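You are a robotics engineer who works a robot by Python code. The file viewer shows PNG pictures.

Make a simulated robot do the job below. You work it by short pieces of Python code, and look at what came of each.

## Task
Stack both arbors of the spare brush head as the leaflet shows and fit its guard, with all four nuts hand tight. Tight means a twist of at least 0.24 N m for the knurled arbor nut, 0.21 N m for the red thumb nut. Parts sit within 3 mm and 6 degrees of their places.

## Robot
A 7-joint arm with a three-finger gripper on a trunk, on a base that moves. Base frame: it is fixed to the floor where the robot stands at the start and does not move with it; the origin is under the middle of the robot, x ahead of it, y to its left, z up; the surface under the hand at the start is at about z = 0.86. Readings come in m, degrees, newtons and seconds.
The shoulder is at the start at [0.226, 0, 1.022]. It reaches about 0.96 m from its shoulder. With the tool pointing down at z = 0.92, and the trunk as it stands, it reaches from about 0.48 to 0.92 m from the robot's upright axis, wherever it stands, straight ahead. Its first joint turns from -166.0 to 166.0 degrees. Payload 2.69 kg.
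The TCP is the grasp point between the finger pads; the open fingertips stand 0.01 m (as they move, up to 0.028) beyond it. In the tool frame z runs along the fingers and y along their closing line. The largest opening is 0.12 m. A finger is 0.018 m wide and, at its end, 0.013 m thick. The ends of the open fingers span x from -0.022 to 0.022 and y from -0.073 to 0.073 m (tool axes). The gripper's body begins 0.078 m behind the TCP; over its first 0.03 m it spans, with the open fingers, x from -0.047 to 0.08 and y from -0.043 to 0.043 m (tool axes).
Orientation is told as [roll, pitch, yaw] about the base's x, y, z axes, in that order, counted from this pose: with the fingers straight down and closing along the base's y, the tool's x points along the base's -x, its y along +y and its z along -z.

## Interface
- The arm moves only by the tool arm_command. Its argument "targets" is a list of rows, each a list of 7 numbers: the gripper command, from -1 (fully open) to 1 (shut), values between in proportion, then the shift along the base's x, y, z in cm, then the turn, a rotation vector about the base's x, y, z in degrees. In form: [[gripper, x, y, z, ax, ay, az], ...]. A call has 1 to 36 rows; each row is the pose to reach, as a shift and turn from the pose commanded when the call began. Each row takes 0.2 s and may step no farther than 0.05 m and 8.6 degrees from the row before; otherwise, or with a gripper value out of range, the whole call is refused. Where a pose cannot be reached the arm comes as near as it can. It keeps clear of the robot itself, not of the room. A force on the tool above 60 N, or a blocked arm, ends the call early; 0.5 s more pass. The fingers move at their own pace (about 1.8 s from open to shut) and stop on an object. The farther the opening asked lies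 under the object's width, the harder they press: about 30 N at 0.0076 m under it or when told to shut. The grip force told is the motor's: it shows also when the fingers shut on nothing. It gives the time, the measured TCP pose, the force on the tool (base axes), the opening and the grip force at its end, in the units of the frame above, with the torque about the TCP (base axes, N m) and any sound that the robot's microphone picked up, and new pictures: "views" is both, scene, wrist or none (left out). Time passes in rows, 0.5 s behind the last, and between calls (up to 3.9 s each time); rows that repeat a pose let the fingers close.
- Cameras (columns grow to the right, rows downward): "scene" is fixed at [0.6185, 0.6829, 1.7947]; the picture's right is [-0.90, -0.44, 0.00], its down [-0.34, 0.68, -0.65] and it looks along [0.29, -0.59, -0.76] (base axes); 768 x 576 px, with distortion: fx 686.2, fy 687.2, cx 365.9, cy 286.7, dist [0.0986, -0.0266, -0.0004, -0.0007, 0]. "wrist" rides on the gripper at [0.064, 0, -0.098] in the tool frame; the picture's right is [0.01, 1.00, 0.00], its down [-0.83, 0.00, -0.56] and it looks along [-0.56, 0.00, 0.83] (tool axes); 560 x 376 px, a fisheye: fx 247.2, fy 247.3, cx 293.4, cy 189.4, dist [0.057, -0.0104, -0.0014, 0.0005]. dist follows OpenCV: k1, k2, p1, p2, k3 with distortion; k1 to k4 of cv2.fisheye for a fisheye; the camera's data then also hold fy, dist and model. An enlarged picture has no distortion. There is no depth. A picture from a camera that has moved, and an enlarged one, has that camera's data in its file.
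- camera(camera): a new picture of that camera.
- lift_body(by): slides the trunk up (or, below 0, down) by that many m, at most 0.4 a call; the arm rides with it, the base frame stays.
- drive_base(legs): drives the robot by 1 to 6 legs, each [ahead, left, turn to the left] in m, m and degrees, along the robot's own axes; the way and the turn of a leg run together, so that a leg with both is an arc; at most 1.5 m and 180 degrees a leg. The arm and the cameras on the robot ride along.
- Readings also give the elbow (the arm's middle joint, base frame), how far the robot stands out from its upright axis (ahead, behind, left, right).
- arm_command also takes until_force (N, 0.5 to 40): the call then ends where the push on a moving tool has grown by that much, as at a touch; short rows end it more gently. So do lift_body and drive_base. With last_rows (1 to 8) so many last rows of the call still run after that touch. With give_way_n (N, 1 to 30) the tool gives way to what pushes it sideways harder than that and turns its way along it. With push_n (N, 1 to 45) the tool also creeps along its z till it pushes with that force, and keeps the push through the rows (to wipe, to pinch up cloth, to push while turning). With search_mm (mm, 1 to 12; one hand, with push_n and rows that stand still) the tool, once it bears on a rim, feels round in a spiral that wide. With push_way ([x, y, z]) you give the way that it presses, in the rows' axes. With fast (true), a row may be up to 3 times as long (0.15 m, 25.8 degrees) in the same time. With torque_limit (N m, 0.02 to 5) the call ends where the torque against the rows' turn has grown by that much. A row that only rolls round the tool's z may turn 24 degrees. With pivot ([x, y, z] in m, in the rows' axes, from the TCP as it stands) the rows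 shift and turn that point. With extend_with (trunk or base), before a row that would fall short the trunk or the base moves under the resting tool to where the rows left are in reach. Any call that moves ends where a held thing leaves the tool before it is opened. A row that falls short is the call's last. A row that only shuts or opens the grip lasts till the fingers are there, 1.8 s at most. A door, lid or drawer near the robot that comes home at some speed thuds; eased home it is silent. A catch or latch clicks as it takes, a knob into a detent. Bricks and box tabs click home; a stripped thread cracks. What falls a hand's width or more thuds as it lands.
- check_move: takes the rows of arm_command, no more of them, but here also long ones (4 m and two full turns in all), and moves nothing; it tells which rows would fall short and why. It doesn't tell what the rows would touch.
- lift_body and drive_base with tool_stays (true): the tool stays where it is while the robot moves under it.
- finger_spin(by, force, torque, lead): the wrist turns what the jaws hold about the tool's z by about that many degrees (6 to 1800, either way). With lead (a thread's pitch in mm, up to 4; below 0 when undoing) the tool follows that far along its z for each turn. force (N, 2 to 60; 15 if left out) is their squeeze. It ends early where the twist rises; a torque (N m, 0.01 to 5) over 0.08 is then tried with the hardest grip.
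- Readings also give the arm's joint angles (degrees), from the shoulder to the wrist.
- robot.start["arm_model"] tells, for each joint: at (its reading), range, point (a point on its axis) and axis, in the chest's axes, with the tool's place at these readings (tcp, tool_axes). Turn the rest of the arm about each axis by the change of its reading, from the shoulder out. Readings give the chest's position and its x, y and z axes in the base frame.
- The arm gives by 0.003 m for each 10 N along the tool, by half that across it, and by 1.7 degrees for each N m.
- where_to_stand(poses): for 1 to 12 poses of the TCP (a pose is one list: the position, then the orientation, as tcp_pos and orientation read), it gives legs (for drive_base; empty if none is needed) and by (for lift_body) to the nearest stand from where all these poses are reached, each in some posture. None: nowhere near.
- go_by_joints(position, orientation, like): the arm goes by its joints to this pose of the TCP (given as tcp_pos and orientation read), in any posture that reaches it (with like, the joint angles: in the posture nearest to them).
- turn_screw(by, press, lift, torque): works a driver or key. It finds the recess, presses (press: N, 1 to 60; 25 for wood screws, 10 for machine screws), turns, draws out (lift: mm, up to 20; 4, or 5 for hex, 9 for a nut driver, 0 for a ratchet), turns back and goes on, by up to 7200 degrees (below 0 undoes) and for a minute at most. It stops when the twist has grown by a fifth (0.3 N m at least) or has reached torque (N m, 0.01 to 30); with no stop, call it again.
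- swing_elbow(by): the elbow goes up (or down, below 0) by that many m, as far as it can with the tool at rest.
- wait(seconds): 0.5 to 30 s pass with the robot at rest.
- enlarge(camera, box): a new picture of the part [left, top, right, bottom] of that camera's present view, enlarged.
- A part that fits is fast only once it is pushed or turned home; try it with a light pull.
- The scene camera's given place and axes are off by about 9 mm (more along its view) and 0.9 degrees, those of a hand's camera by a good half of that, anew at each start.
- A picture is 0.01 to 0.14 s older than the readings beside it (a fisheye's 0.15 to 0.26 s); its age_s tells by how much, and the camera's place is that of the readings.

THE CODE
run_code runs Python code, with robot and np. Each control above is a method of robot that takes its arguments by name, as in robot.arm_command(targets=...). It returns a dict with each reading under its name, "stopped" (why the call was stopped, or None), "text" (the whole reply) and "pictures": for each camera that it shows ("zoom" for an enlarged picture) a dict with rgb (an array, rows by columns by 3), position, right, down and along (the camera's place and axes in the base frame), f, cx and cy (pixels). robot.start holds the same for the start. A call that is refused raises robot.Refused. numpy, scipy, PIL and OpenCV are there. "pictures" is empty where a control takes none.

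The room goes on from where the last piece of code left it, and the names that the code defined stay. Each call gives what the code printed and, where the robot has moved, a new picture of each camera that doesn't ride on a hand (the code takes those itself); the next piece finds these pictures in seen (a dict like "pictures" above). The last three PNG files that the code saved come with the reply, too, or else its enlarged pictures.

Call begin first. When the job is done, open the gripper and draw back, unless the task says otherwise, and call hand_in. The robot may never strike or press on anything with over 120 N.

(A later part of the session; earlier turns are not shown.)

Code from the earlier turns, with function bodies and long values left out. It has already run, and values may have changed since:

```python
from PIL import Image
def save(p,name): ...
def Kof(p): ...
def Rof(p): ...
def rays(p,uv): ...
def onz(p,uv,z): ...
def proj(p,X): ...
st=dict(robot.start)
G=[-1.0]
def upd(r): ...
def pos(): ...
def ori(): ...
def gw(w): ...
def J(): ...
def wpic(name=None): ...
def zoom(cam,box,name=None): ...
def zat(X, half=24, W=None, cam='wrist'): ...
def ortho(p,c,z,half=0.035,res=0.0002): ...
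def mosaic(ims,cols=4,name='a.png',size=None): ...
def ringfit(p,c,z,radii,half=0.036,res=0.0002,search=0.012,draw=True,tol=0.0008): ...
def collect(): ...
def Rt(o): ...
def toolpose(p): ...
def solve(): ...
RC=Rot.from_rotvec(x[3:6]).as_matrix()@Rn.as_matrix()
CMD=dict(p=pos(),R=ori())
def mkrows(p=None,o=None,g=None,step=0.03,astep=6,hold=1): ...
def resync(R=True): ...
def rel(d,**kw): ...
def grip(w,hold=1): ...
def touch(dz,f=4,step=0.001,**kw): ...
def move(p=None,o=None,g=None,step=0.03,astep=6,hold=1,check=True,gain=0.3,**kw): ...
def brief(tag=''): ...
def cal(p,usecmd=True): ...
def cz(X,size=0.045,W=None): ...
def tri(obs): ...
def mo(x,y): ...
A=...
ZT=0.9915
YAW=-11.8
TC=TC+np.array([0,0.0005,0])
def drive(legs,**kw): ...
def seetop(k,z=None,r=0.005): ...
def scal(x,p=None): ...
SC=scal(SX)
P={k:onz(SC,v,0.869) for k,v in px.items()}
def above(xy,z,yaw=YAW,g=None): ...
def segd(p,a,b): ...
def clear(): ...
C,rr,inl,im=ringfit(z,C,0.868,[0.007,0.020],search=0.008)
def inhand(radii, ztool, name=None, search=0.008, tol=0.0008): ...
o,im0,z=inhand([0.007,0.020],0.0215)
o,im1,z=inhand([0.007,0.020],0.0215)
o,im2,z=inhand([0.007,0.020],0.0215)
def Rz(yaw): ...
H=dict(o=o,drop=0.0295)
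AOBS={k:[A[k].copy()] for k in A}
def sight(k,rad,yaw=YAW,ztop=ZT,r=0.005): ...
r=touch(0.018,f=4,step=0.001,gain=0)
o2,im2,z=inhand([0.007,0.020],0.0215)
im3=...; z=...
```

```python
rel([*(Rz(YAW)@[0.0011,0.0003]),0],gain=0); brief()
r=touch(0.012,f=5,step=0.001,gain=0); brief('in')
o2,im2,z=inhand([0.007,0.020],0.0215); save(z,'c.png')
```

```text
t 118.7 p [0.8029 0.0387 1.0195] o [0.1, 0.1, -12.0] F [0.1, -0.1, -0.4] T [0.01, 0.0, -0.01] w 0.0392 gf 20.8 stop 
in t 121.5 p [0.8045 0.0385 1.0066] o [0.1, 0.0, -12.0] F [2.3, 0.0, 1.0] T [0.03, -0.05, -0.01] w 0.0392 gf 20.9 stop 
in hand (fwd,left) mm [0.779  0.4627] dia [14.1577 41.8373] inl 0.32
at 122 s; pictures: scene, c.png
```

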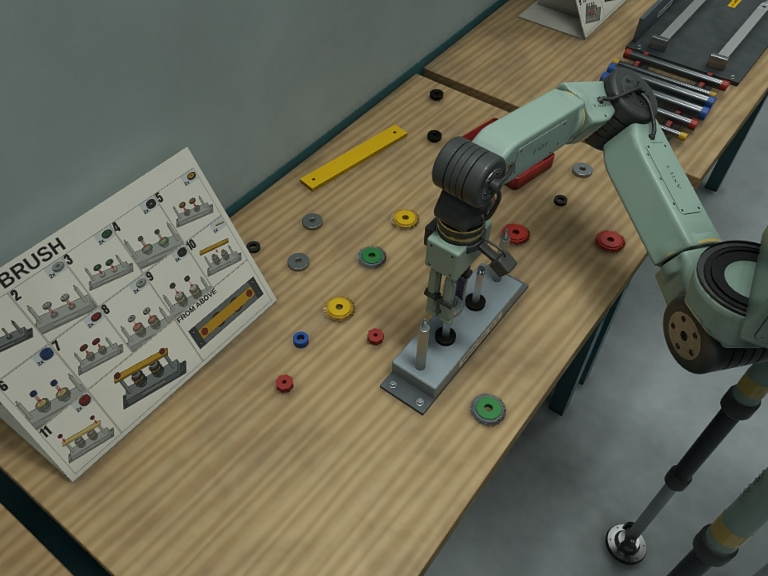

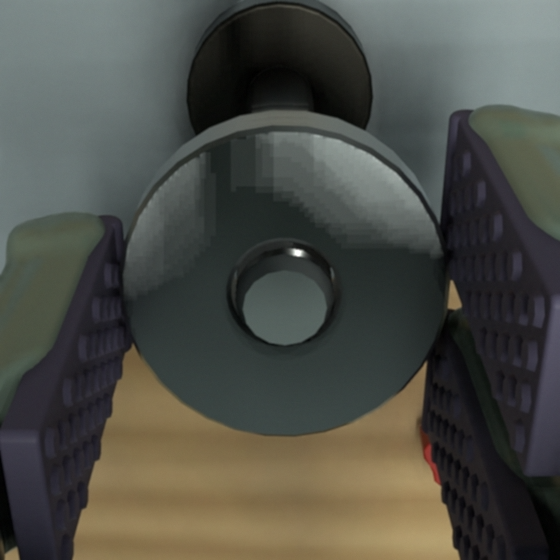

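```python
def slide(zseat,f=6,seg=0.02):
    # lower along the arbor until the seat is felt
    for it in range(12):
        F=np.array(st['force'][:2])
        if np.linalg.norm(F)>1.5: rel([*(F*0.00018),0],gain=0,hold=0)
        left=CMD['p'][2]-zseat
        if left>0.008: r=touch(min(seg,left-0.006),f=f,step=0.003,gain=0)
        else: r=touch(max(left,0)+0.005,f=f,step=0.0008,gain=0)
        brief(' slide')
        if r['stopped']: return CMD['p'][2]-zseat
        if left<=0.008: return CMD['p'][2]-zseat
d=slide(0.9415); print(d,CMD['p'])
o2,im2,z=inhand([0.007,0.020],0.0215); save(z,'c.png'); wpic('b.png')
```

```text
slide t 123.8 p [0.8044 0.0384 0.9863] o [0.0, 0.1, -12.0] F [-0.3, 0.3, -0.4] T [0.0, -0.02, -0.04] w 0.0392 gf 21.2 stop 
 slide t 125.6 p [0.8036 0.0386 0.9655] o [0.0, 0.1, -12.0] F [0.4, -0.4, -0.6] T [0.02, 0.01, -0.02] w 0.0392 gf 20.7 stop 
 slide t 127.3 p [0.8031 0.0383 0.9484] o [0.1, 0.1, -12.0] F [0.6, -0.2, -0.2] T [-0.01, 0.03, -0.01] w 0.0392 gf 20.5 stop 
 slide t 130.4 p [0.8054 0.0389 0.9377] o [0.1, 0.2, -12.0] F [-0.8, -0.5, 1.4] T [0.01, 0.01, 0.01] w 0.0392 gf 20.8 stop 
-0.0050000000000000044 [0.8038 0.0392 0.9365]
in hand (fwd,left) mm [0.9175 0.6273] dia [15.004  41.4664] inl 0.43
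at 130 s; pictures: scene, c.png, b.png
```

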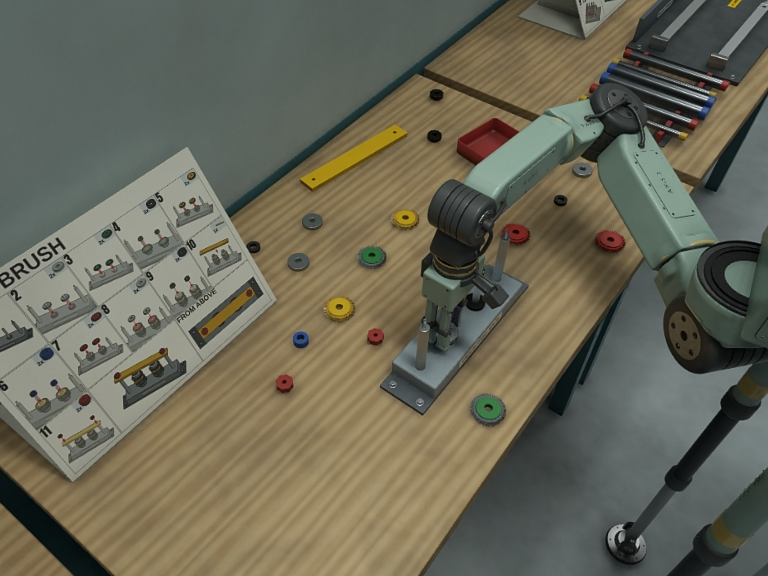

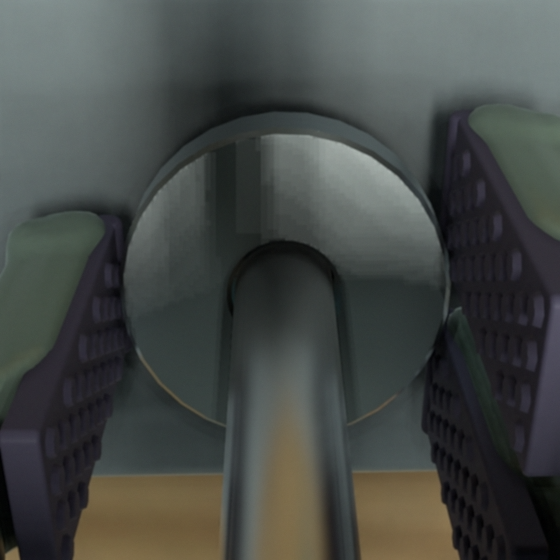

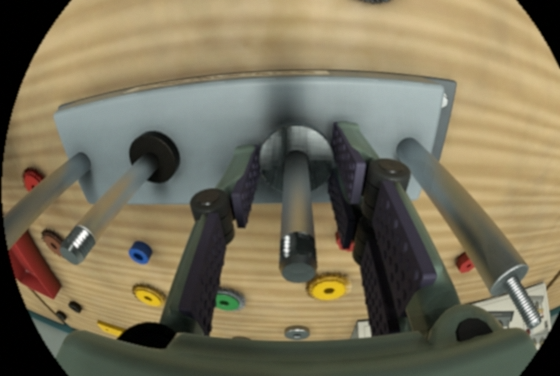

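```python
r=touch(0.005,f=5,step=0.0006,gain=0); brief(); print(CMD['p'])
o2,im2,z=inhand([0.007,0.020],0.0215); save(z,'a.png')
if r['stopped']:
    SEAT=dict(a1=[CMD['p'][2]]); AOBS['a1']=[np.array([0.8041,0.0392])]*2
    grip(0.052,1); brief()
    move([*CMD['p'][:2],1.045],step=0.02,until_force=8); brief()
    save(cz([*A['a1'],0.93],0.05),'b.png')
```

```text
t 131.9 p [0.8028 0.0386 0.9377] o [0.0, 0.1, -12.0] F [-0.3, 0.3, 0.8] T [-0.01, 0.0, 0.0] w 0.0392 gf 20.9 stop stopped in row 5: the force on the tool changed by as much a
[0.8038 0.0392 0.9377]
in hand (fwd,left) mm [1.4679 0.6434] dia [14.5339 40.4288] inl 0.63
 t 132.6 p [0.8028 0.0386 0.9377] o [0.0, 0.1, -12.0] F [-0.2, -0.2, 0.0] T [-0.04, 0.02, 0.02] w 0.0523 gf 0.1 stop 
 t 137.3 p [0.8026 0.0386 1.0445] o [0.1, 0.1, -12.0] F [0.6, -0.2, -0.2] T [0.02, 0.01, 0.03] w 0.0523 gf 0.0 stop
at 137 s; pictures: scene, a.png, b.png
```

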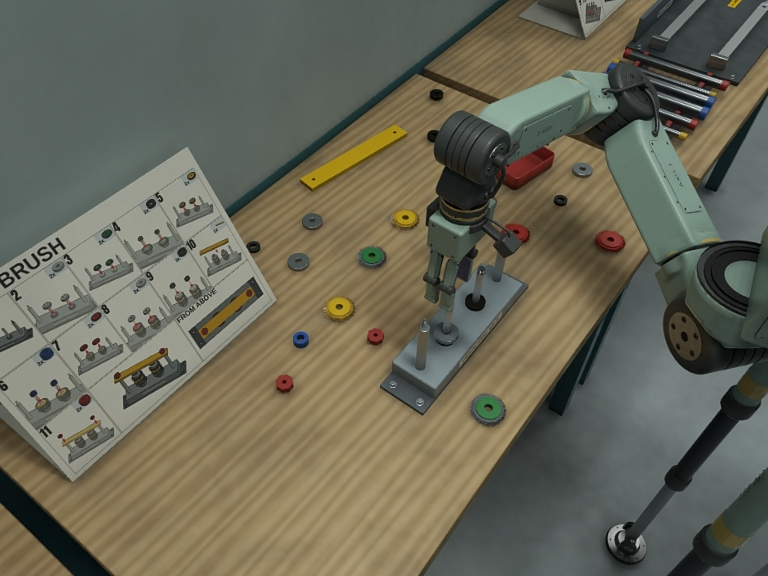

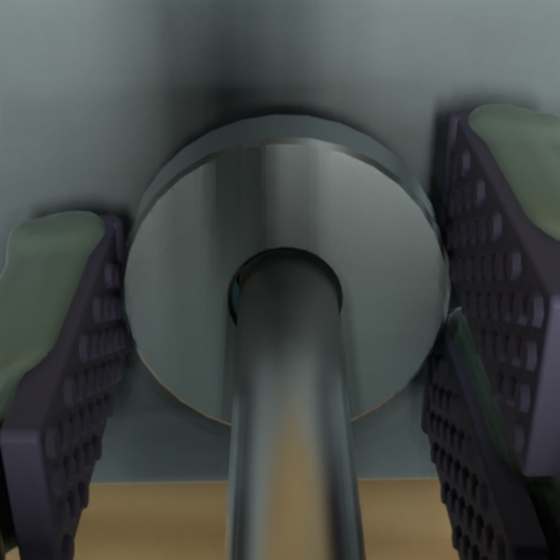

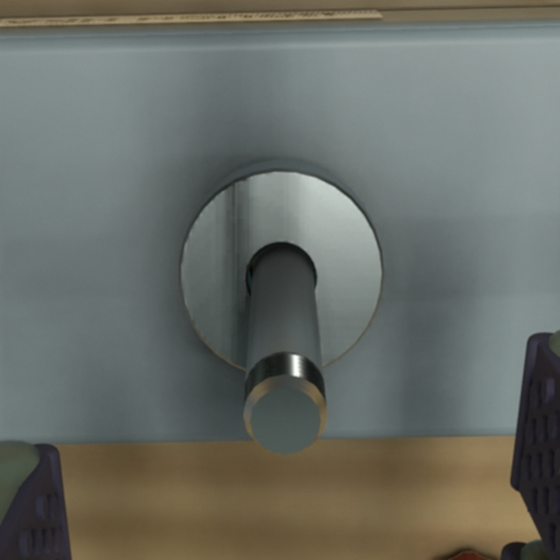

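```python
TO=[]
for k in ['a1','a2']:
  for dx,zz in [(0.024,1.043),(-0.01,1.043),(0.0,1.06),(0.024,1.043),(0.045,1.05)]:
    if k=='a2' and dx==0.024 and CMD['p'][1]>0: move([*CMD['p'][:2],1.06]); move([*A[k],1.06])
    move([*(A[k]+Rz(YAW)@[dx,0]),zz],[0,0,YAW])
    c=np.r_[A[k],ZT]; z=cz(c,0.02); C,rr,inl,im=ringfit(z,c,ZT,[0.005],half=0.012,res=0.00008,search=0.004,tol=0.0004)
    print(k,dx,(C[:2]-A[k])*1e3,rr*2e3,round(inl,2),'T-cmd',(z['T']-CMD['p'])*1e3,st['orientation'])
    TO.append((k,{a:b for a,b in z.items() if a!='rgb'},proj(z,C)))
for k in ['a1','a2']: print(tri([(p,u) for kk,p,u in TO if kk==k]))
```

```text
a1 0.024 [-1.0491  0.8096] [9.9051] 1.0 T-cmd [-0.2069  0.0516 -0.1748] [0.0, 0.2, -12.0]
a1 -0.01 [-0.4698  0.4441] [9.9239] 0.96 T-cmd [ 0.562  -0.7146  0.0549] [0.1, -0.3, -11.9]
a1 0.0 [2.4743 0.2805] [10.1233] 0.85 T-cmd [ 0.1149 -0.4818 -0.1235] [0.2, 0.0, -11.8]
a1 0.024 [-1.5525  0.487 ] [9.9583] 1.0 T-cmd [-0.1065  0.0764  0.0578] [0.2, -0.1, -11.7]
a1 0.045 [-1.8941  1.1997] [9.9303] 0.9 T-cmd [-0.2683  0.7278 -0.1107] [0.2, -0.1, -11.8]
a2 0.024 [-0.1258  0.7026] [9.932] 0.99 T-cmd [-0.448   0.1039  0.2136] [-0.1, 0.0, -11.9]
a2 -0.01 [-2.7486  0.2614] [9.9154] 0.96 T-cmd [-0.5256 -0.3993 -0.0422] [0.0, -0.2, -11.9]
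a2 0.0 [0.864  1.0271] [9.8848] 0.65 T-cmd [ 0.3799  0.687  -0.1504] [0.0, 0.1, -11.9]
a2 0.024 [-0.3205  0.6716] [9.9272] 1.0 T-cmd [-0.07    0.4305  0.5447] [-0.1, 0.1, -11.9]
a2 0.045 [-0.1241  0.2788] [9.9771] 1.0 T-cmd [ 0.3345 -0.2681  0.2343] [-0.1, 0.1, -11.9]
(array([0.8014, 0.04  , 0.9996]), array([0.2216, 1.2913, 2.0887, 0.7326, 0.3058]))
(array([ 0.7864, -0.049 ,  0.9869]), array([0.2575, 1.4323, 1.6635, 0.1179, 0.5014]))
at 147 s; pictures: scene, 326_zoom.png, 330_zoom.png, 334_zoom.png
```

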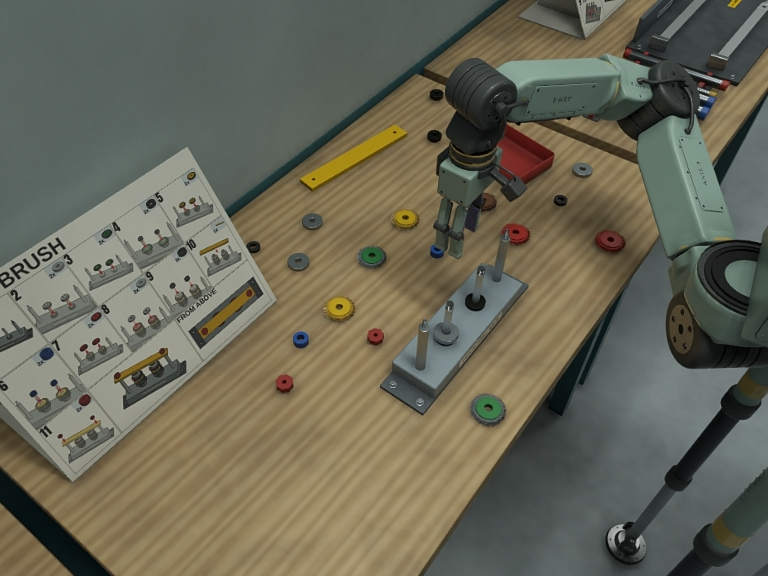

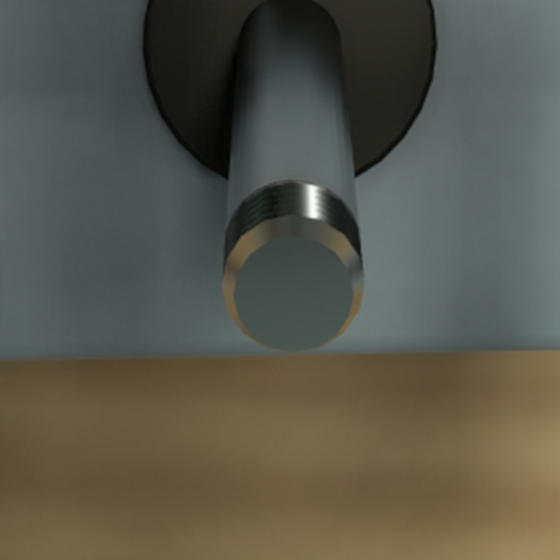

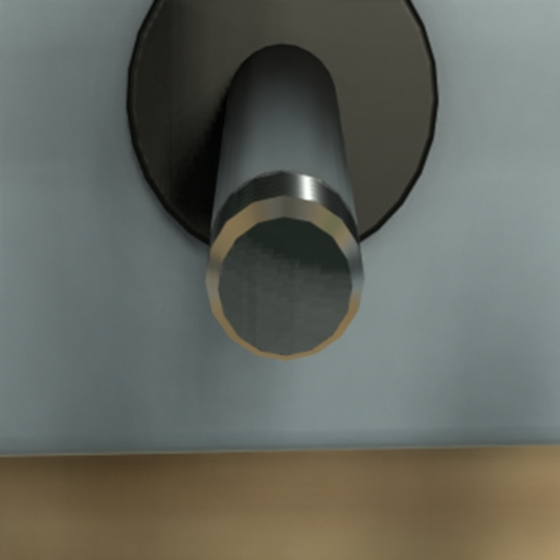

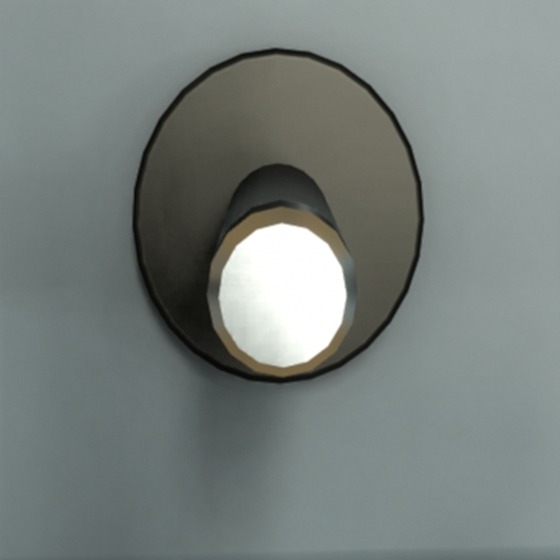

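```python
def settle(s=0.6):
    upd(robot.wait(seconds=s))
TO=[]
for k in ['a2','a1']:
  for dx,zz in [(0.024,1.043),(-0.01,1.043),(0.0,1.06),(0.024,1.043),(0.045,1.05)]:
    if k=='a1' and CMD['p'][1]<0: move([*CMD['p'][:2],1.06]); move([*A[k],1.06])
    move([*(A[k]+Rz(YAW)@[dx,0]),zz],[0,0,YAW]); p1=pos(); settle()
    c=np.r_[A[k],ZT]; z=cz(c,0.02); C,rr,inl,im=ringfit(z,c,ZT,[0.005],half=0.012,res=0.00008,search=0.004,tol=0.0004)
    print(k,dx,(C[:2]-A[k])*1e3,rr*2e3,round(inl,2),'T-cmd',(z['T']-CMD['p'])*1e3,st['orientation'],(pos()-p1)*1e3)
    TO.append((k,{a:b for a,b in z.items() if a!='rgb'},proj(z,C)))
for k in ['a1','a2']: print(tri([(p,u) for kk,p,u in TO if kk==k]))
Image.fromarray(im).save('a.png')
```

```text
a2 0.024 [0.3364 1.2229] [9.8979] 0.94 T-cmd [0.1441 0.0775 0.2205] [-0.1, 0.1, -11.8] [0.  0.1 0. ]
a2 -0.01 [0.6212 0.5783] [9.9251] 0.96 T-cmd [-0.3021  0.0822  0.0938] [-0.1, 0.1, -11.8] [-0.1  0.   0. ]
a2 0.0 [0.9    0.3015] [9.9304] 0.71 T-cmd [-0.0501 -0.0177 -0.1405] [-0.1, 0.0, -11.8] [ 0.  -0.1  0. ]
a2 0.024 [0.4081 0.4426] [9.9063] 0.96 T-cmd [-0.1648  0.007  -0.0343] [-0.1, 0.0, -11.8] [ 0.2 -0.1 -0.1]
a2 0.045 [0.6093 0.7012] [9.9323] 1.0 T-cmd [ 0.0374  0.296  -0.509 ] [-0.1, 0.0, -11.8] [ 0.  -0.1 -0.1]
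a1 0.024 [-0.7244  0.7014] [9.8779] 1.0 T-cmd [0.0081 0.1327 0.3657] [-0.1, 0.0, -11.8] [ 0.1 -0.1 -0.1]
a1 -0.01 [-0.5315  0.8643] [9.9232] 0.97 T-cmd [ 0.3505 -0.3943 -0.0405] [-0.1, -0.2, -11.4] [ 0.3 -0.1  0. ]
a1 0.0 [-0.6562  0.232 ] [9.8988] 0.76 T-cmd [ 0.1752 -0.0556 -0.2859] [-0.1, -0.2, -11.4] [ 0.  -0.1 -0.2]
a1 0.024 [-1.4139  1.1663] [9.9127] 1.0 T-cmd [ 0.3147 -0.0723 -0.3648] [-0.1, -0.2, -11.4] [ 0.5 -1.4  0.1]
a1 0.045 [-1.3233  0.5183] [9.9534] 0.9 T-cmd [ 0.1827 -0.116  -0.1272] [-0.2, -0.1, -12.0] [-0.1  0.   0. ]
(array([0.8025, 0.0398, 0.9938]), array([0.2857, 0.2433, 0.4293, 0.5859, 0.2599]))
(array([ 0.786 , -0.0486,  0.9923]), array([0.5967, 0.0952, 0.4116, 0.2515, 0.1727]))
at 162 s; pictures: scene, a.png
```

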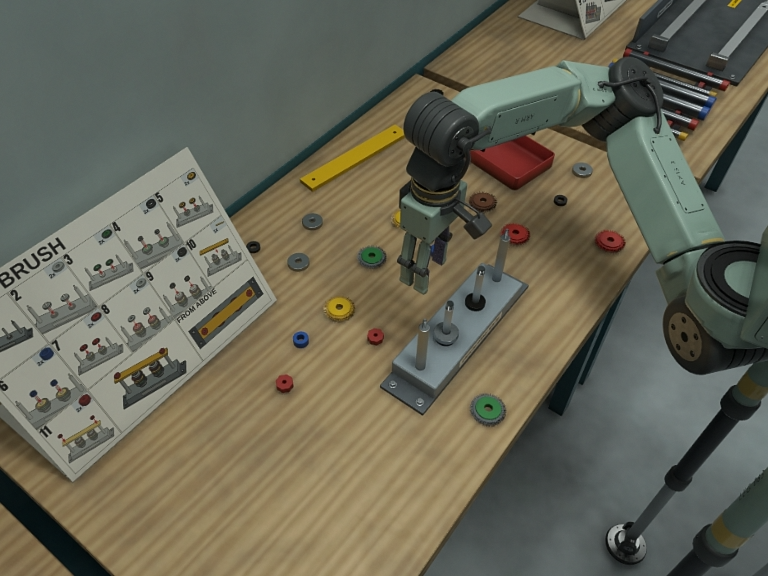

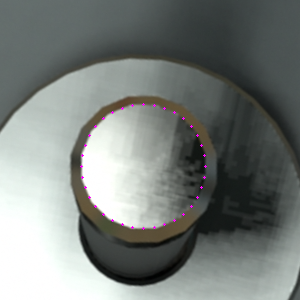

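```python
YAW=-11.0
A['a1']=np.array([0.8034,0.0397]); A['a2']=np.array([0.7863,-0.0486]); ZT=0.9917
u=(A['a1']-A['a2'])/np.linalg.norm(A['a1']-A['a2']); A['pa']=A['a1']+0.07*u; A['pb']=A['a2']-0.07*u
AOBS={k:[A[k].copy()]*4 for k in A}
PT=dict(w=dict(radii=[0.0071,0.020],t=0.009,D=0.040),g=dict(radii=[0.0066,0.020],t=0.012,D=0.055),k=dict(radii=[0.0066,0.013],t=0.008,D=0.026),b=dict(radii=[0.0066,0.013],t=0.014,D=0.026))
PT['y']=PT['r']=PT['g']
def locate(k,yaw=YAW,zl=0.93,extra=0.016):
    T=PT[k[0]]; above(P[k],zl,yaw,g=gw(T['D']+extra)); settle(); clear()
    c=np.r_[P[k][:2],0.86+T['t']]; z=cz(c,T['D']/2+0.015)
    C,rr,inl,im=ringfit(z,c,c[2],T['radii'],search=0.008); print(k,C,'d',(C-c)[:2]*1e3,'dia',rr*2e3,'inl %.2f'%inl)
    Image.fromarray(im).save('a.png')
    if inl<0.45: raise RuntimeError('part not seen well')
    P[k]=C; return im
def take(k,yaw=YAW,zg=0.8895,g=1.0):
    T=PT[k[0]]; C=P[k][:2]-Rz(yaw)@[0,0.0004]
    move([*C,0.905],[0,0,yaw]); 
    r=move([*C,zg],step=0.003,until_force=4); 
    if r['stopped']: brief(); raise RuntimeError('touched early')
    if clear()<0.095: print('LOW ARM')
    G[0]=g; upd(robot.arm_command(targets=[[g,0,0,0,0,0,0]]*3)); brief('gripped')
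    zp=0.5*(CMD['p'][2]+pos()[2])
    rel([0,0,0.03],step=0.01); settle(0.5); brief('lifted')
    H['drop']=zp-0.86; H['zt']=zp-0.86-T['t']; H['T']=T
    o,im,z=inhand(T['radii'],H['zt'],search=0.005); save(z,'b.png'); H['o']=np.array([0.5*o[0],o[1]]); H['om']=o
    return im
def sight(k,rad,yaw=YAW,ztop=None,r=0.005):
    ztop=ztop or ZT
    xy=A[k]+Rz(yaw)@[rad+0.004,0]
    above(xy,ztop+H['drop']+0.022,yaw); settle()
    C,inl,im=seetop(k,ztop,r)
    if inl<0.6 or np.linalg.norm(C[:2]-A[k])>0.003: Image.fromarray(im).save('a.png'); raise RuntimeError('top not seen')
    AOBS[k].append(C[:2]); 
    tgt=0.4*C[:2]+0.6*np.mean(AOBS[k],0)
    xy=tgt-Rz(yaw)@H['o']
    move([*xy,ztop+H['drop']+0.004],[0,0,yaw],step=0.01,gain=0.15); brief('over')
    return im
def enter(depth=0.018,f=3.5):
    r=touch(depth,f=f,step=0.001,gain=0); brief('enter'); settle(0.5)
    o,im,z=inhand(H['T']['radii'],H['zt'],search=0.005); save(z,'c.png')
    return not r['stopped']
locate('w4'); J(); im=take('w4')
```

```text
Traceback (most recent call last):
  File "code26", line 41, in <module>
    locate('w4'); J(); im=take('w4')
    ~~~~~~^^^^^^
  File "code26", line 8, in locate
    T=PT[k[0]]; above(P[k],zl,yaw,g=gw(T['D']+extra)); settle(); clear()
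                ~~~~~^^^^^^^^^^^^^^^^^^^^^^^^^^^^^^^^
  File "code17", line 18, in above
    move([xy[0],xy[1],ZS],[0,0,yaw],g=g,step=0.04,astep=8)
    ~~~~^^^^^^^^^^^^^^^^^^^^^^^^^^^^^^^^^^^^^^^^^^^^^^^^^^
  File "code12", line 5, in move
    if 'every row is in reach' not in t: G[0]=g0; raise RuntimeError(t)
                                                  ^^^^^^^^^^^^^^^^^^^^^
RuntimeError: would fall short: row 13, 14, 15 (row 13: joint 6, 7 at its end (1 is at the shoulder); short by 0.019 m and 0.0 degrees; another posture of the arm reaches the last pose; with extend_with the robot looks for a place from which the rows are in reach)
at 163 s; pictures: scene
```

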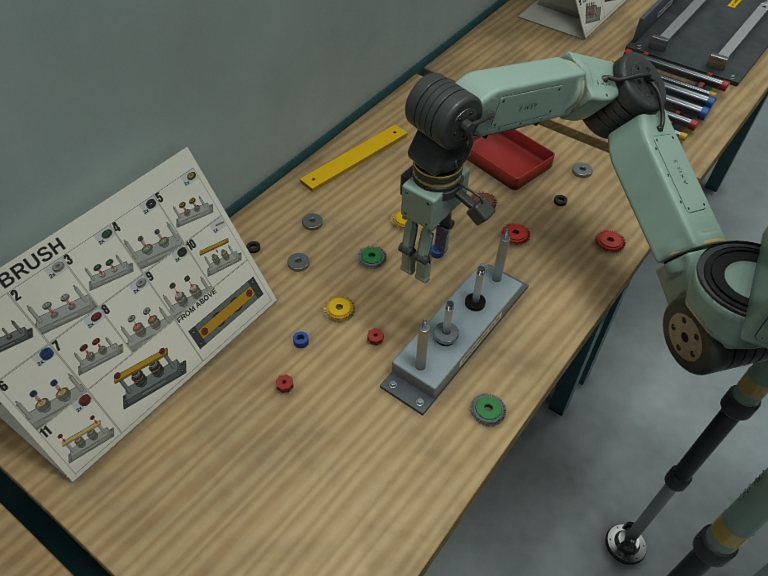

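```python
for v in [(553,155),(515,179),(458,141),(496,118)]: print('tray rim',onz(SC,v,0.89))
print('tray foot',onz(SC,(516,190),0.86),onz(SC,(551,165),0.86))
locate('w4',yaw=-40,zl=0.95); J(); wpic('b.png')
```

```text
tray rim [ 0.788  -0.5001  0.89  ]
tray rim [ 0.8328 -0.395   0.89  ]
tray rim [ 0.9801 -0.4573  0.89  ]
tray rim [ 0.9362 -0.5677  0.89  ]
tray foot [ 0.8269 -0.3994  0.86  ] [ 0.7876 -0.5057  0.86  ]
arm axis to pins 0.332 elbow [ 0.3888 -0.4079  1.1113]
w4 [ 0.7266 -0.509   0.869 ] d [1.0483 0.5268] dia [14.1074 39.2734] inl 0.96
J [105.4, 103.2, -78.8, 91.1, -76.3, 100.5, -151.7] elbow [0.3888, -0.4079, 1.1113] base [0.2202, -0.058, -0.2] chest [0.3457, -0.0594, 1.0233]
at 168 s; pictures: scene, a.png, b.png
```

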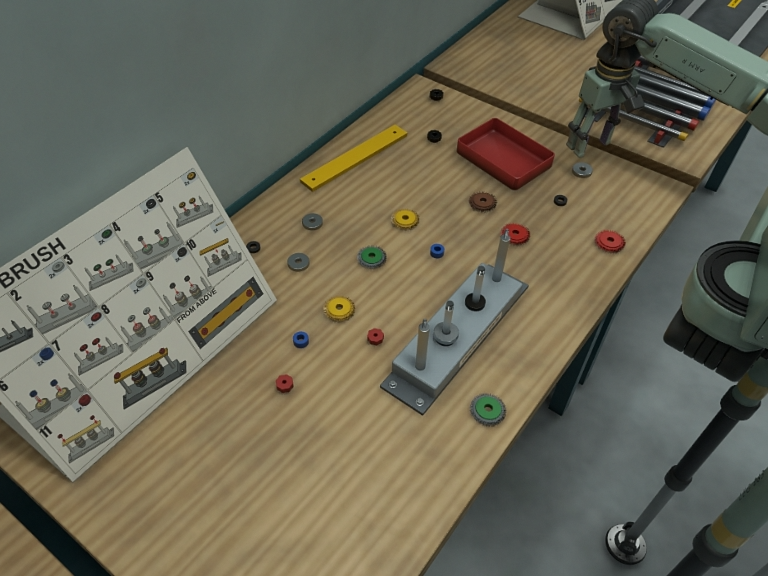

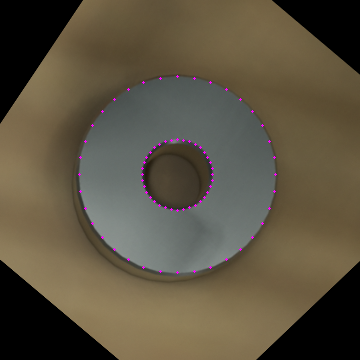

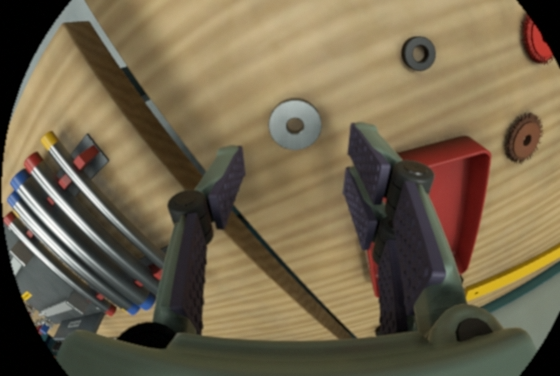

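```python
im=take('w4',yaw=-35)
sight('a2',0.02); ok=enter(); print(ok)
```

```text
arm axis to pins 0.332 elbow [ 0.382  -0.4104  1.0797]
gripped t 172.3 p [ 0.7255 -0.5089  0.8915] o [0.0, 0.0, -35.1] F [0.9, 0.3, 0.4] T [0.0, -0.06, 0.01] w 0.0395 gf 30.2 stop 
lifted t 173.9 p [ 0.7267 -0.5091  0.921 ] o [0.0, 0.0, -35.1] F [0.2, 0.6, 0.1] T [0.01, -0.01, -0.02] w 0.0395 gf 30.1 stop 
in hand (fwd,left) mm [0.682  0.3949] dia [14.4094 40.0571] inl 0.59
top a2 [ 0.786  -0.049   0.9917] d [-0.2943 -0.4256] [0.0099] 1.0
over t 181.1 p [ 0.7855 -0.0482  1.0263] o [0.0, 0.1, -10.8] F [-1.5, 0.9, -0.2] T [0.0, 0.02, 0.02] w 0.0395 gf 30.2 stop 
enter t 185.1 p [ 0.7867 -0.0497  1.0068] o [0.0, 0.2, -10.7] F [-0.3, -0.2, -0.7] T [-0.02, -0.02, 0.02] w 0.0391 gf 30.2 stop 
in hand (fwd,left) mm [1.0701 0.5133] dia [14.3418 40.0846] inl 0.69
True
at 186 s; pictures: scene, b.png, c.png
```

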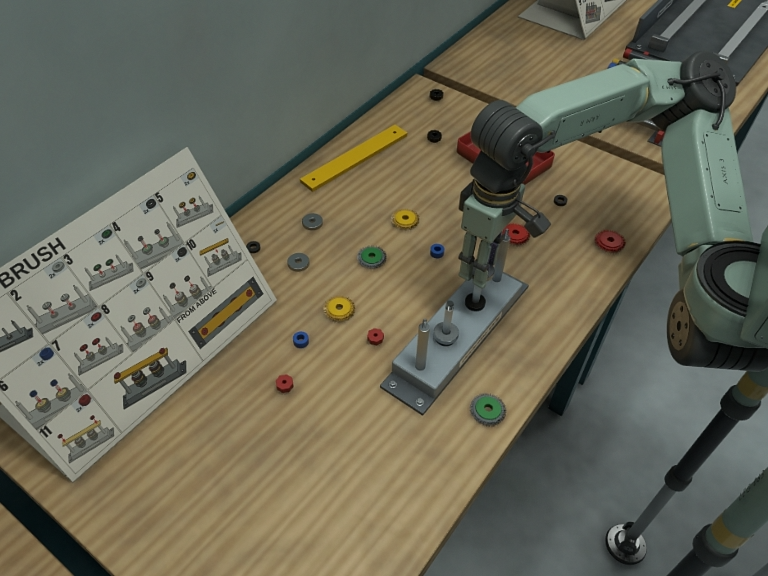

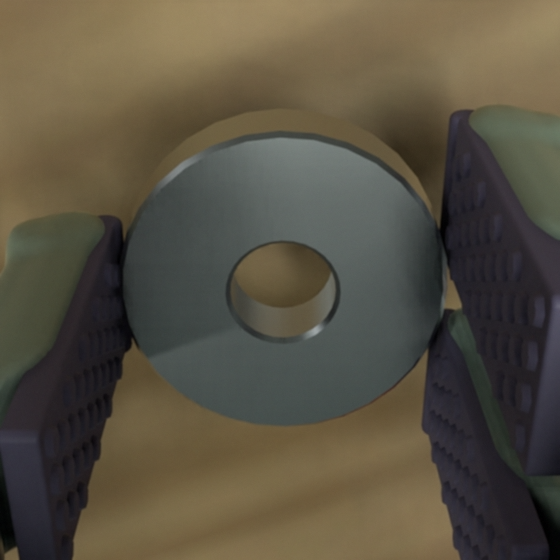

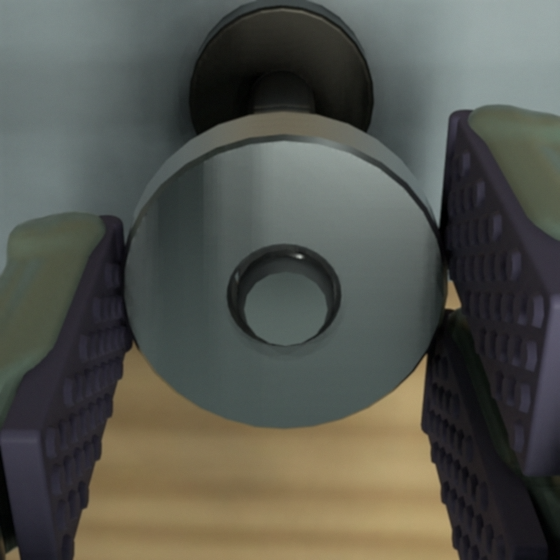

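```python
TOP=dict(a1=0.918,a2=0.909)
def slide(zseat,f=5,seg=0.025):
    for it in range(12):
        F=np.array(st['force'][:2])
        if np.linalg.norm(F)>1.8: rel([*(F*0.00018),0],gain=0,hold=0)
        left=CMD['p'][2]-zseat
        if left>0.006: r=touch(min(seg,left-0.004),f=f,step=0.003,gain=0)
        else: r=touch(max(left,0)+0.006,f=f-1,step=0.0007,gain=0)
        brief(' slide')
        if r['stopped'] or left<=0.006: return CMD['p'][2]-zseat,bool(r['stopped'])
def seat(k,open_extra=0.010):
    d,s_=slide(TOP[k]+H['drop']); print('seat off by mm',d*1e3,s_,'underside z',CMD['p'][2]-H['drop'])
    if not s_ or abs(d)>0.003:
        save(inhand(H['T']['radii'],H['zt'])[2],'c.png'); raise RuntimeError('seat not as expected')
    release(k,open_extra)
def release(k,open_extra=0.010):
    TOP[k]=CMD['p'][2]-H['drop']+H['T']['t']
    grip(max(st['width'],H['T']['D'])+open_extra,1)
    r=move([*CMD['p'][:2],1.05],step=0.02,until_force=8); settle(0.5); brief('clear')
    if r['stopped']: raise RuntimeError('caught on the way up')
    save(cz([*A[k],0.95],0.05),'c.png'); print(TOP)
seat('a2')
locate('g1'); J(); im=take('g1')
```

```text
slide t 186.6 p [ 0.7861 -0.049   1.0067] o [0.0, 0.1, -10.7] F [-0.3, -0.2, -0.8] T [0.0, -0.03, 0.01] w 0.0391 gf 30.3 stop stopped in row 3: the force on the tool changed by as much a
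seat off by mm 66.88499999999998 True underside z 0.975885
in hand (fwd,left) mm [1.1297 0.5458] dia [14.4044 40.2134] inl 0.68
Traceback (most recent call last):
  File "code29", line 22, in <module>
    seat('a2')
    ~~~~^^^^^^
  File "code29", line 14, in seat
    save(inhand(H['T']['radii'],H['zt'])[2],'c.png'); raise RuntimeError('seat not as expected')
                                                      ^^^^^^^^^^^^^^^^^^^^^^^^^^^^^^^^^^^^^^^^^^
RuntimeError: seat not as expected
at 187 s; pictures: scene, c.png
```

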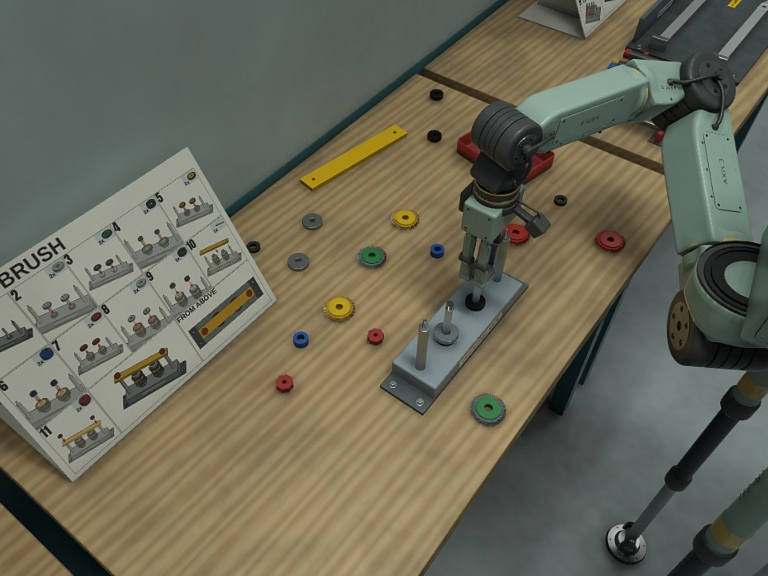

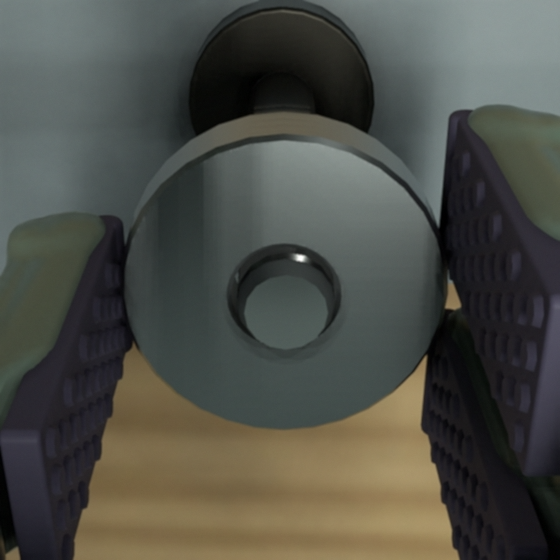

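```python
for i in range(3):
    rel([0,0,-0.001],gain=0,hold=3); brief()
    if st['force'][2]>6: break
print(CMD['p']); save(inhand(H['T']['radii'],H['zt'])[2],'c.png')
```

```text
t 187.5 p [ 0.786  -0.049   1.0067] o [0.0, 0.1, -10.7] F [1.2, 0.2, 2.5] T [0.0, 0.0, 0.0] w 0.0391 gf 29.8 stop 
 t 188.4 p [ 0.786  -0.049   1.0067] o [0.0, 0.1, -10.7] F [-1.0, -0.3, 3.2] T [0.01, -0.04, -0.01] w 0.0391 gf 29.9 stop 
 t 189.3 p [ 0.786  -0.049   1.0066] o [0.0, 0.0, -10.8] F [-0.1, 0.4, 5.4] T [0.01, -0.06, 0.02] w 0.0391 gf 29.9 stop 
[ 0.7857 -0.049   1.0037]
in hand (fwd,left) mm [1.1365 0.5391] dia [14.4284 40.2225] inl 0.67
at 189 s; pictures: scene, c.png
```

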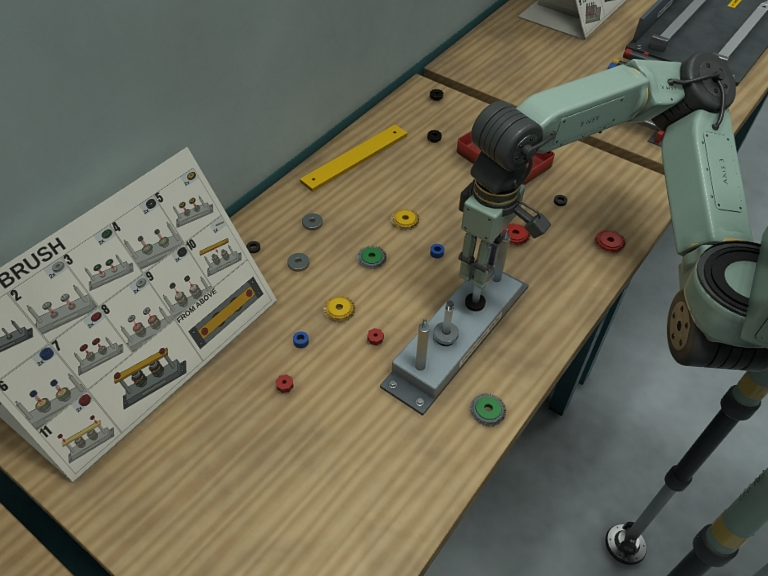

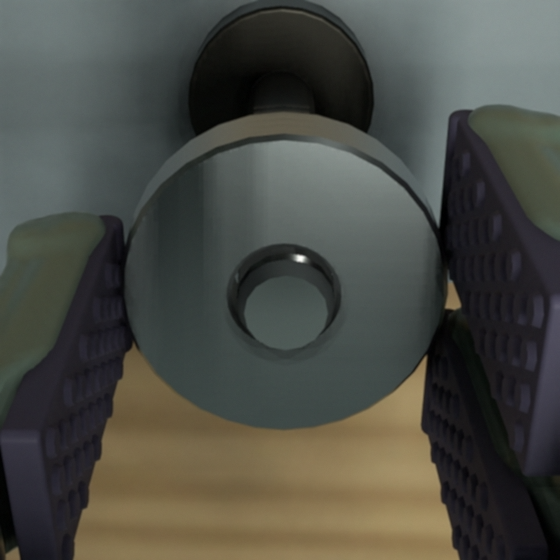

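```python
rel([0,0,0.0045],gain=0); rel([0.0007,0,0],gain=0,hold=2); brief()
r=touch(0.008,f=4,step=0.001,gain=0); brief(); print(CMD['p'])
if not r['stopped']: seat('a2')
```

```text
t 191.0 p [ 0.7856 -0.0486  1.0081] o [0.0, 0.1, -10.6] F [1.0, -0.1, -1.4] T [-0.01, 0.0, -0.01] w 0.0391 gf 30.0 stop 
 t 192.8 p [ 0.7874 -0.0502  1.0017] o [0.0, 0.1, -10.6] F [0.3, -0.5, -0.5] T [-0.01, -0.02, 0.01] w 0.0391 gf 29.6 stop 
[ 0.7864 -0.049   1.0002]
 slide t 195.0 p [ 0.7876 -0.0504  0.9757] o [0.0, 0.2, -10.9] F [0.8, 1.2, 0.1] T [0.02, 0.01, 0.0] w 0.0391 gf 29.7 stop 
 slide t 197.2 p [ 0.7881 -0.0491  0.9498] o [0.0, 0.1, -10.8] F [0.3, 0.1, 0.1] T [0.01, -0.02, -0.01] w 0.0391 gf 29.9 stop 
 slide t 198.1 p [ 0.7863 -0.0486  0.9431] o [0.0, 0.2, -10.8] F [1.0, 0.1, -1.4] T [0.0, -0.03, 0.0] w 0.0391 gf 30.1 stop 
 slide t 201.3 p [ 0.7865 -0.0494  0.939 ] o [0.0, 0.1, -10.8] F [-0.3, -0.9, 0.3] T [0.0, 0.01, 0.02] w 0.0391 gf 30.4 stop stopped in row 14: the force on the tool changed by as much 
seat off by mm -0.8150000000000102 True underside z 0.908185
clear t 207.4 p [ 0.787  -0.0485  1.049 ] o [0.0, 0.1, -10.8] F [-0.7, -0.3, 0.4] T [0.0, -0.04, 0.02] w 0.0502 gf 0.1 stop 
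{'a1': 0.918, 'a2': np.float64(0.917185)}
at 207 s; pictures: scene, c.png
```

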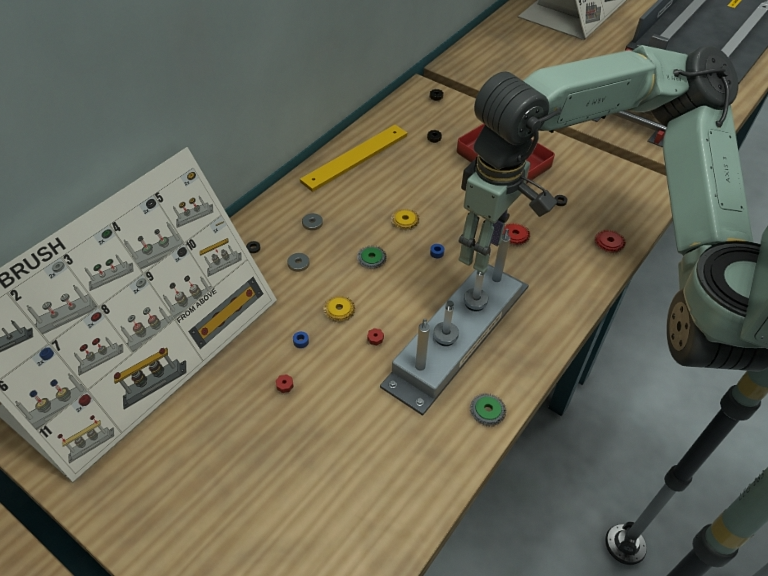

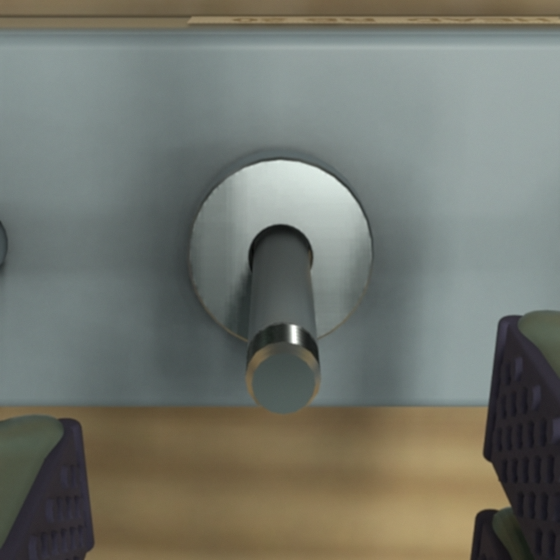

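```python
BIAS=np.array([0.0007,0.0])
def sight(k,rad,yaw=YAW,ztop=None,r=0.005):
    ztop=ztop or ZT
    xy=A[k]+Rz(yaw)@[rad+0.004,0]
    above(xy,ztop+H['drop']+0.022,yaw); settle()
    C,inl,im=seetop(k,ztop,r)
    if inl<0.6 or np.linalg.norm(C[:2]-A[k])>0.003: Image.fromarray(im).save('a.png'); raise RuntimeError('top not seen')
    AOBS[k].append(C[:2]); 
    tgt=0.4*C[:2]+0.6*np.mean(AOBS[k],0)
    xy=tgt-Rz(yaw)@(H['o']-BIAS)
    move([*xy,ztop+H['drop']+0.004],[0,0,yaw],step=0.01,gain=0.15); brief('over'); print(CMD['p'])
    return im
def unstick(shift=0.0006):
    rel([0,0,0.001],gain=0,hold=0); settle(1.0); F0=np.array(st['force']); T0=np.array(st['wrist_torque'])
    rel([0,0,-0.0035],gain=0,hold=0,step=0.001); settle(1.0); F=np.array(st['force'])-F0; T=np.array(st['wrist_torque'])-T0
    if F[2]<2: print('freed itself',F); return
    rz=-H['drop']; c=np.array([(rz*F[0]-T[1])/F[2],(T[0]+rz*F[1])/F[2]])
    d=c/np.linalg.norm(c); print('F',F,'T',T,'contact mm',c*1e3)
    rel([0,0,0.004],gain=0,hold=0); rel([*(d*shift),0],gain=0,hold=1)
def seat(k,open_extra=0.010,tries=2):
    for i in range(tries+1):
        d,s_=slide(TOP[k]+H['drop']); print('seat off by mm %.1f'%(d*1e3),s_,'underside z %.4f'%(CMD['p'][2]-H['drop']),CMD['p'])
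        if s_ and abs(d)<=0.003: return release(k,open_extra)
        if not s_ or d<0 or i==tries: break
        unstick(); touch(0.006,f=4,step=0.001,gain=0)
    save(inhand(H['T']['radii'],H['zt'])[2],'c.png'); raise RuntimeError('seat not as expected')
locate('g1'); J(); im=take('g1')
```

```text
arm axis to pins 0.160 elbow [ 0.7055 -0.2937  1.1168]
g1 [ 1.0037 -0.095   0.872 ] d [-0.9249  3.4764] dia [13.0904 39.7924] inl 0.85
J [48.2, 104.3, -84.5, 85.4, -76.1, 96.5, -130.3] elbow [0.7055, -0.2937, 1.1168] base [0.2202, -0.058, -0.2] chest [0.3465, -0.0598, 1.024]
arm axis to pins 0.143 elbow [ 0.7063 -0.2994  1.0977]
gripped t 215.7 p [ 1.0032 -0.0962  0.8885] o [0.0, 0.0, -11.0] F [-0.1, 0.2, 0.4] T [0.02, 0.01, -0.02] w 0.0552 gf 28.6 stop 
lifted t 217.4 p [ 1.0027 -0.0956  0.9197] o [0.0, 0.0, -11.0] F [0.3, 0.0, -1.3] T [-0.02, 0.03, 0.0] w 0.0552 gf 28.4 stop 
in hand (fwd,left) mm [-0.566   0.2245] dia [12.7697 39.4662] inl 0.63
at 217 s; pictures: scene, a.png, b.png
```

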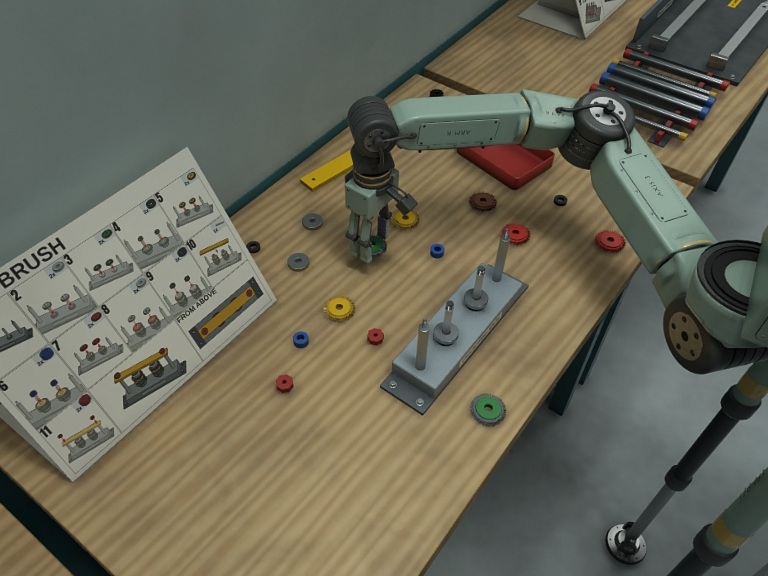

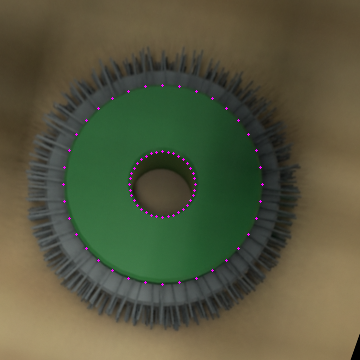

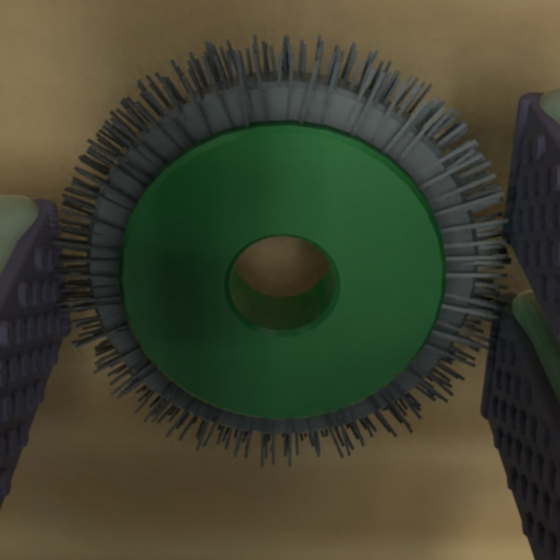

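```python
def put(k,open_extra=0.010):
    ox=H['om'][0]; H['o']=np.array([0.0001+0.3*ox if abs(ox)<0.0012 else ox,H['om'][1]])
    sight(k,H['T']['D']/2); ok=enter(0.014)
    if not ok:
        unstick(0.0008); ok=enter(0.010)
        if not ok: raise RuntimeError('not entering')
    seat(k,open_extra)
put('a1',0.008)
```

```text
top a1 [0.8026 0.0398 0.9917] d [-0.8082  0.138 ] [0.0099] 1.0
over t 223.8 p [0.8057 0.0387 1.0245] o [0.0, 0.0, -11.0] F [-1.1, -0.2, -0.3] T [0.0, -0.02, -0.02] w 0.0552 gf 28.1 stop 
[0.804  0.0393 1.0245]
enter t 227.2 p [0.8038 0.0402 1.0119] o [0.0, 0.0, -11.0] F [0.0, 0.4, -0.7] T [0.03, 0.01, -0.03] w 0.0552 gf 28.2 stop stopped in row 14: the force on the tool changed by as much 
in hand (fwd,left) mm [-0.6079  0.2284] dia [12.8423 39.5841] inl 0.57
freed itself [-2.5 -1.   0.7]
enter t 232.7 p [0.8028 0.0393 1.0067] o [0.0, 0.0, -11.0] F [-0.3, -0.5, 1.2] T [0.0, 0.03, 0.01] w 0.0552 gf 27.9 stop stopped in row 5: the force on the tool changed by as much a
in hand (fwd,left) mm [-0.9564  0.1771] dia [12.6046 39.7916] inl 0.40
Traceback (most recent call last):
  File "code33", line 8, in <module>
    put('a1',0.008)
    ~~~^^^^^^^^^^^^
  File "code33", line 6, in put
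    if not ok: raise RuntimeError('not entering')
               ^^^^^^^^^^^^^^^^^^^^^^^^^^^^^^^^^^
RuntimeError: not entering
at 233 s; pictures: scene, c.png
```

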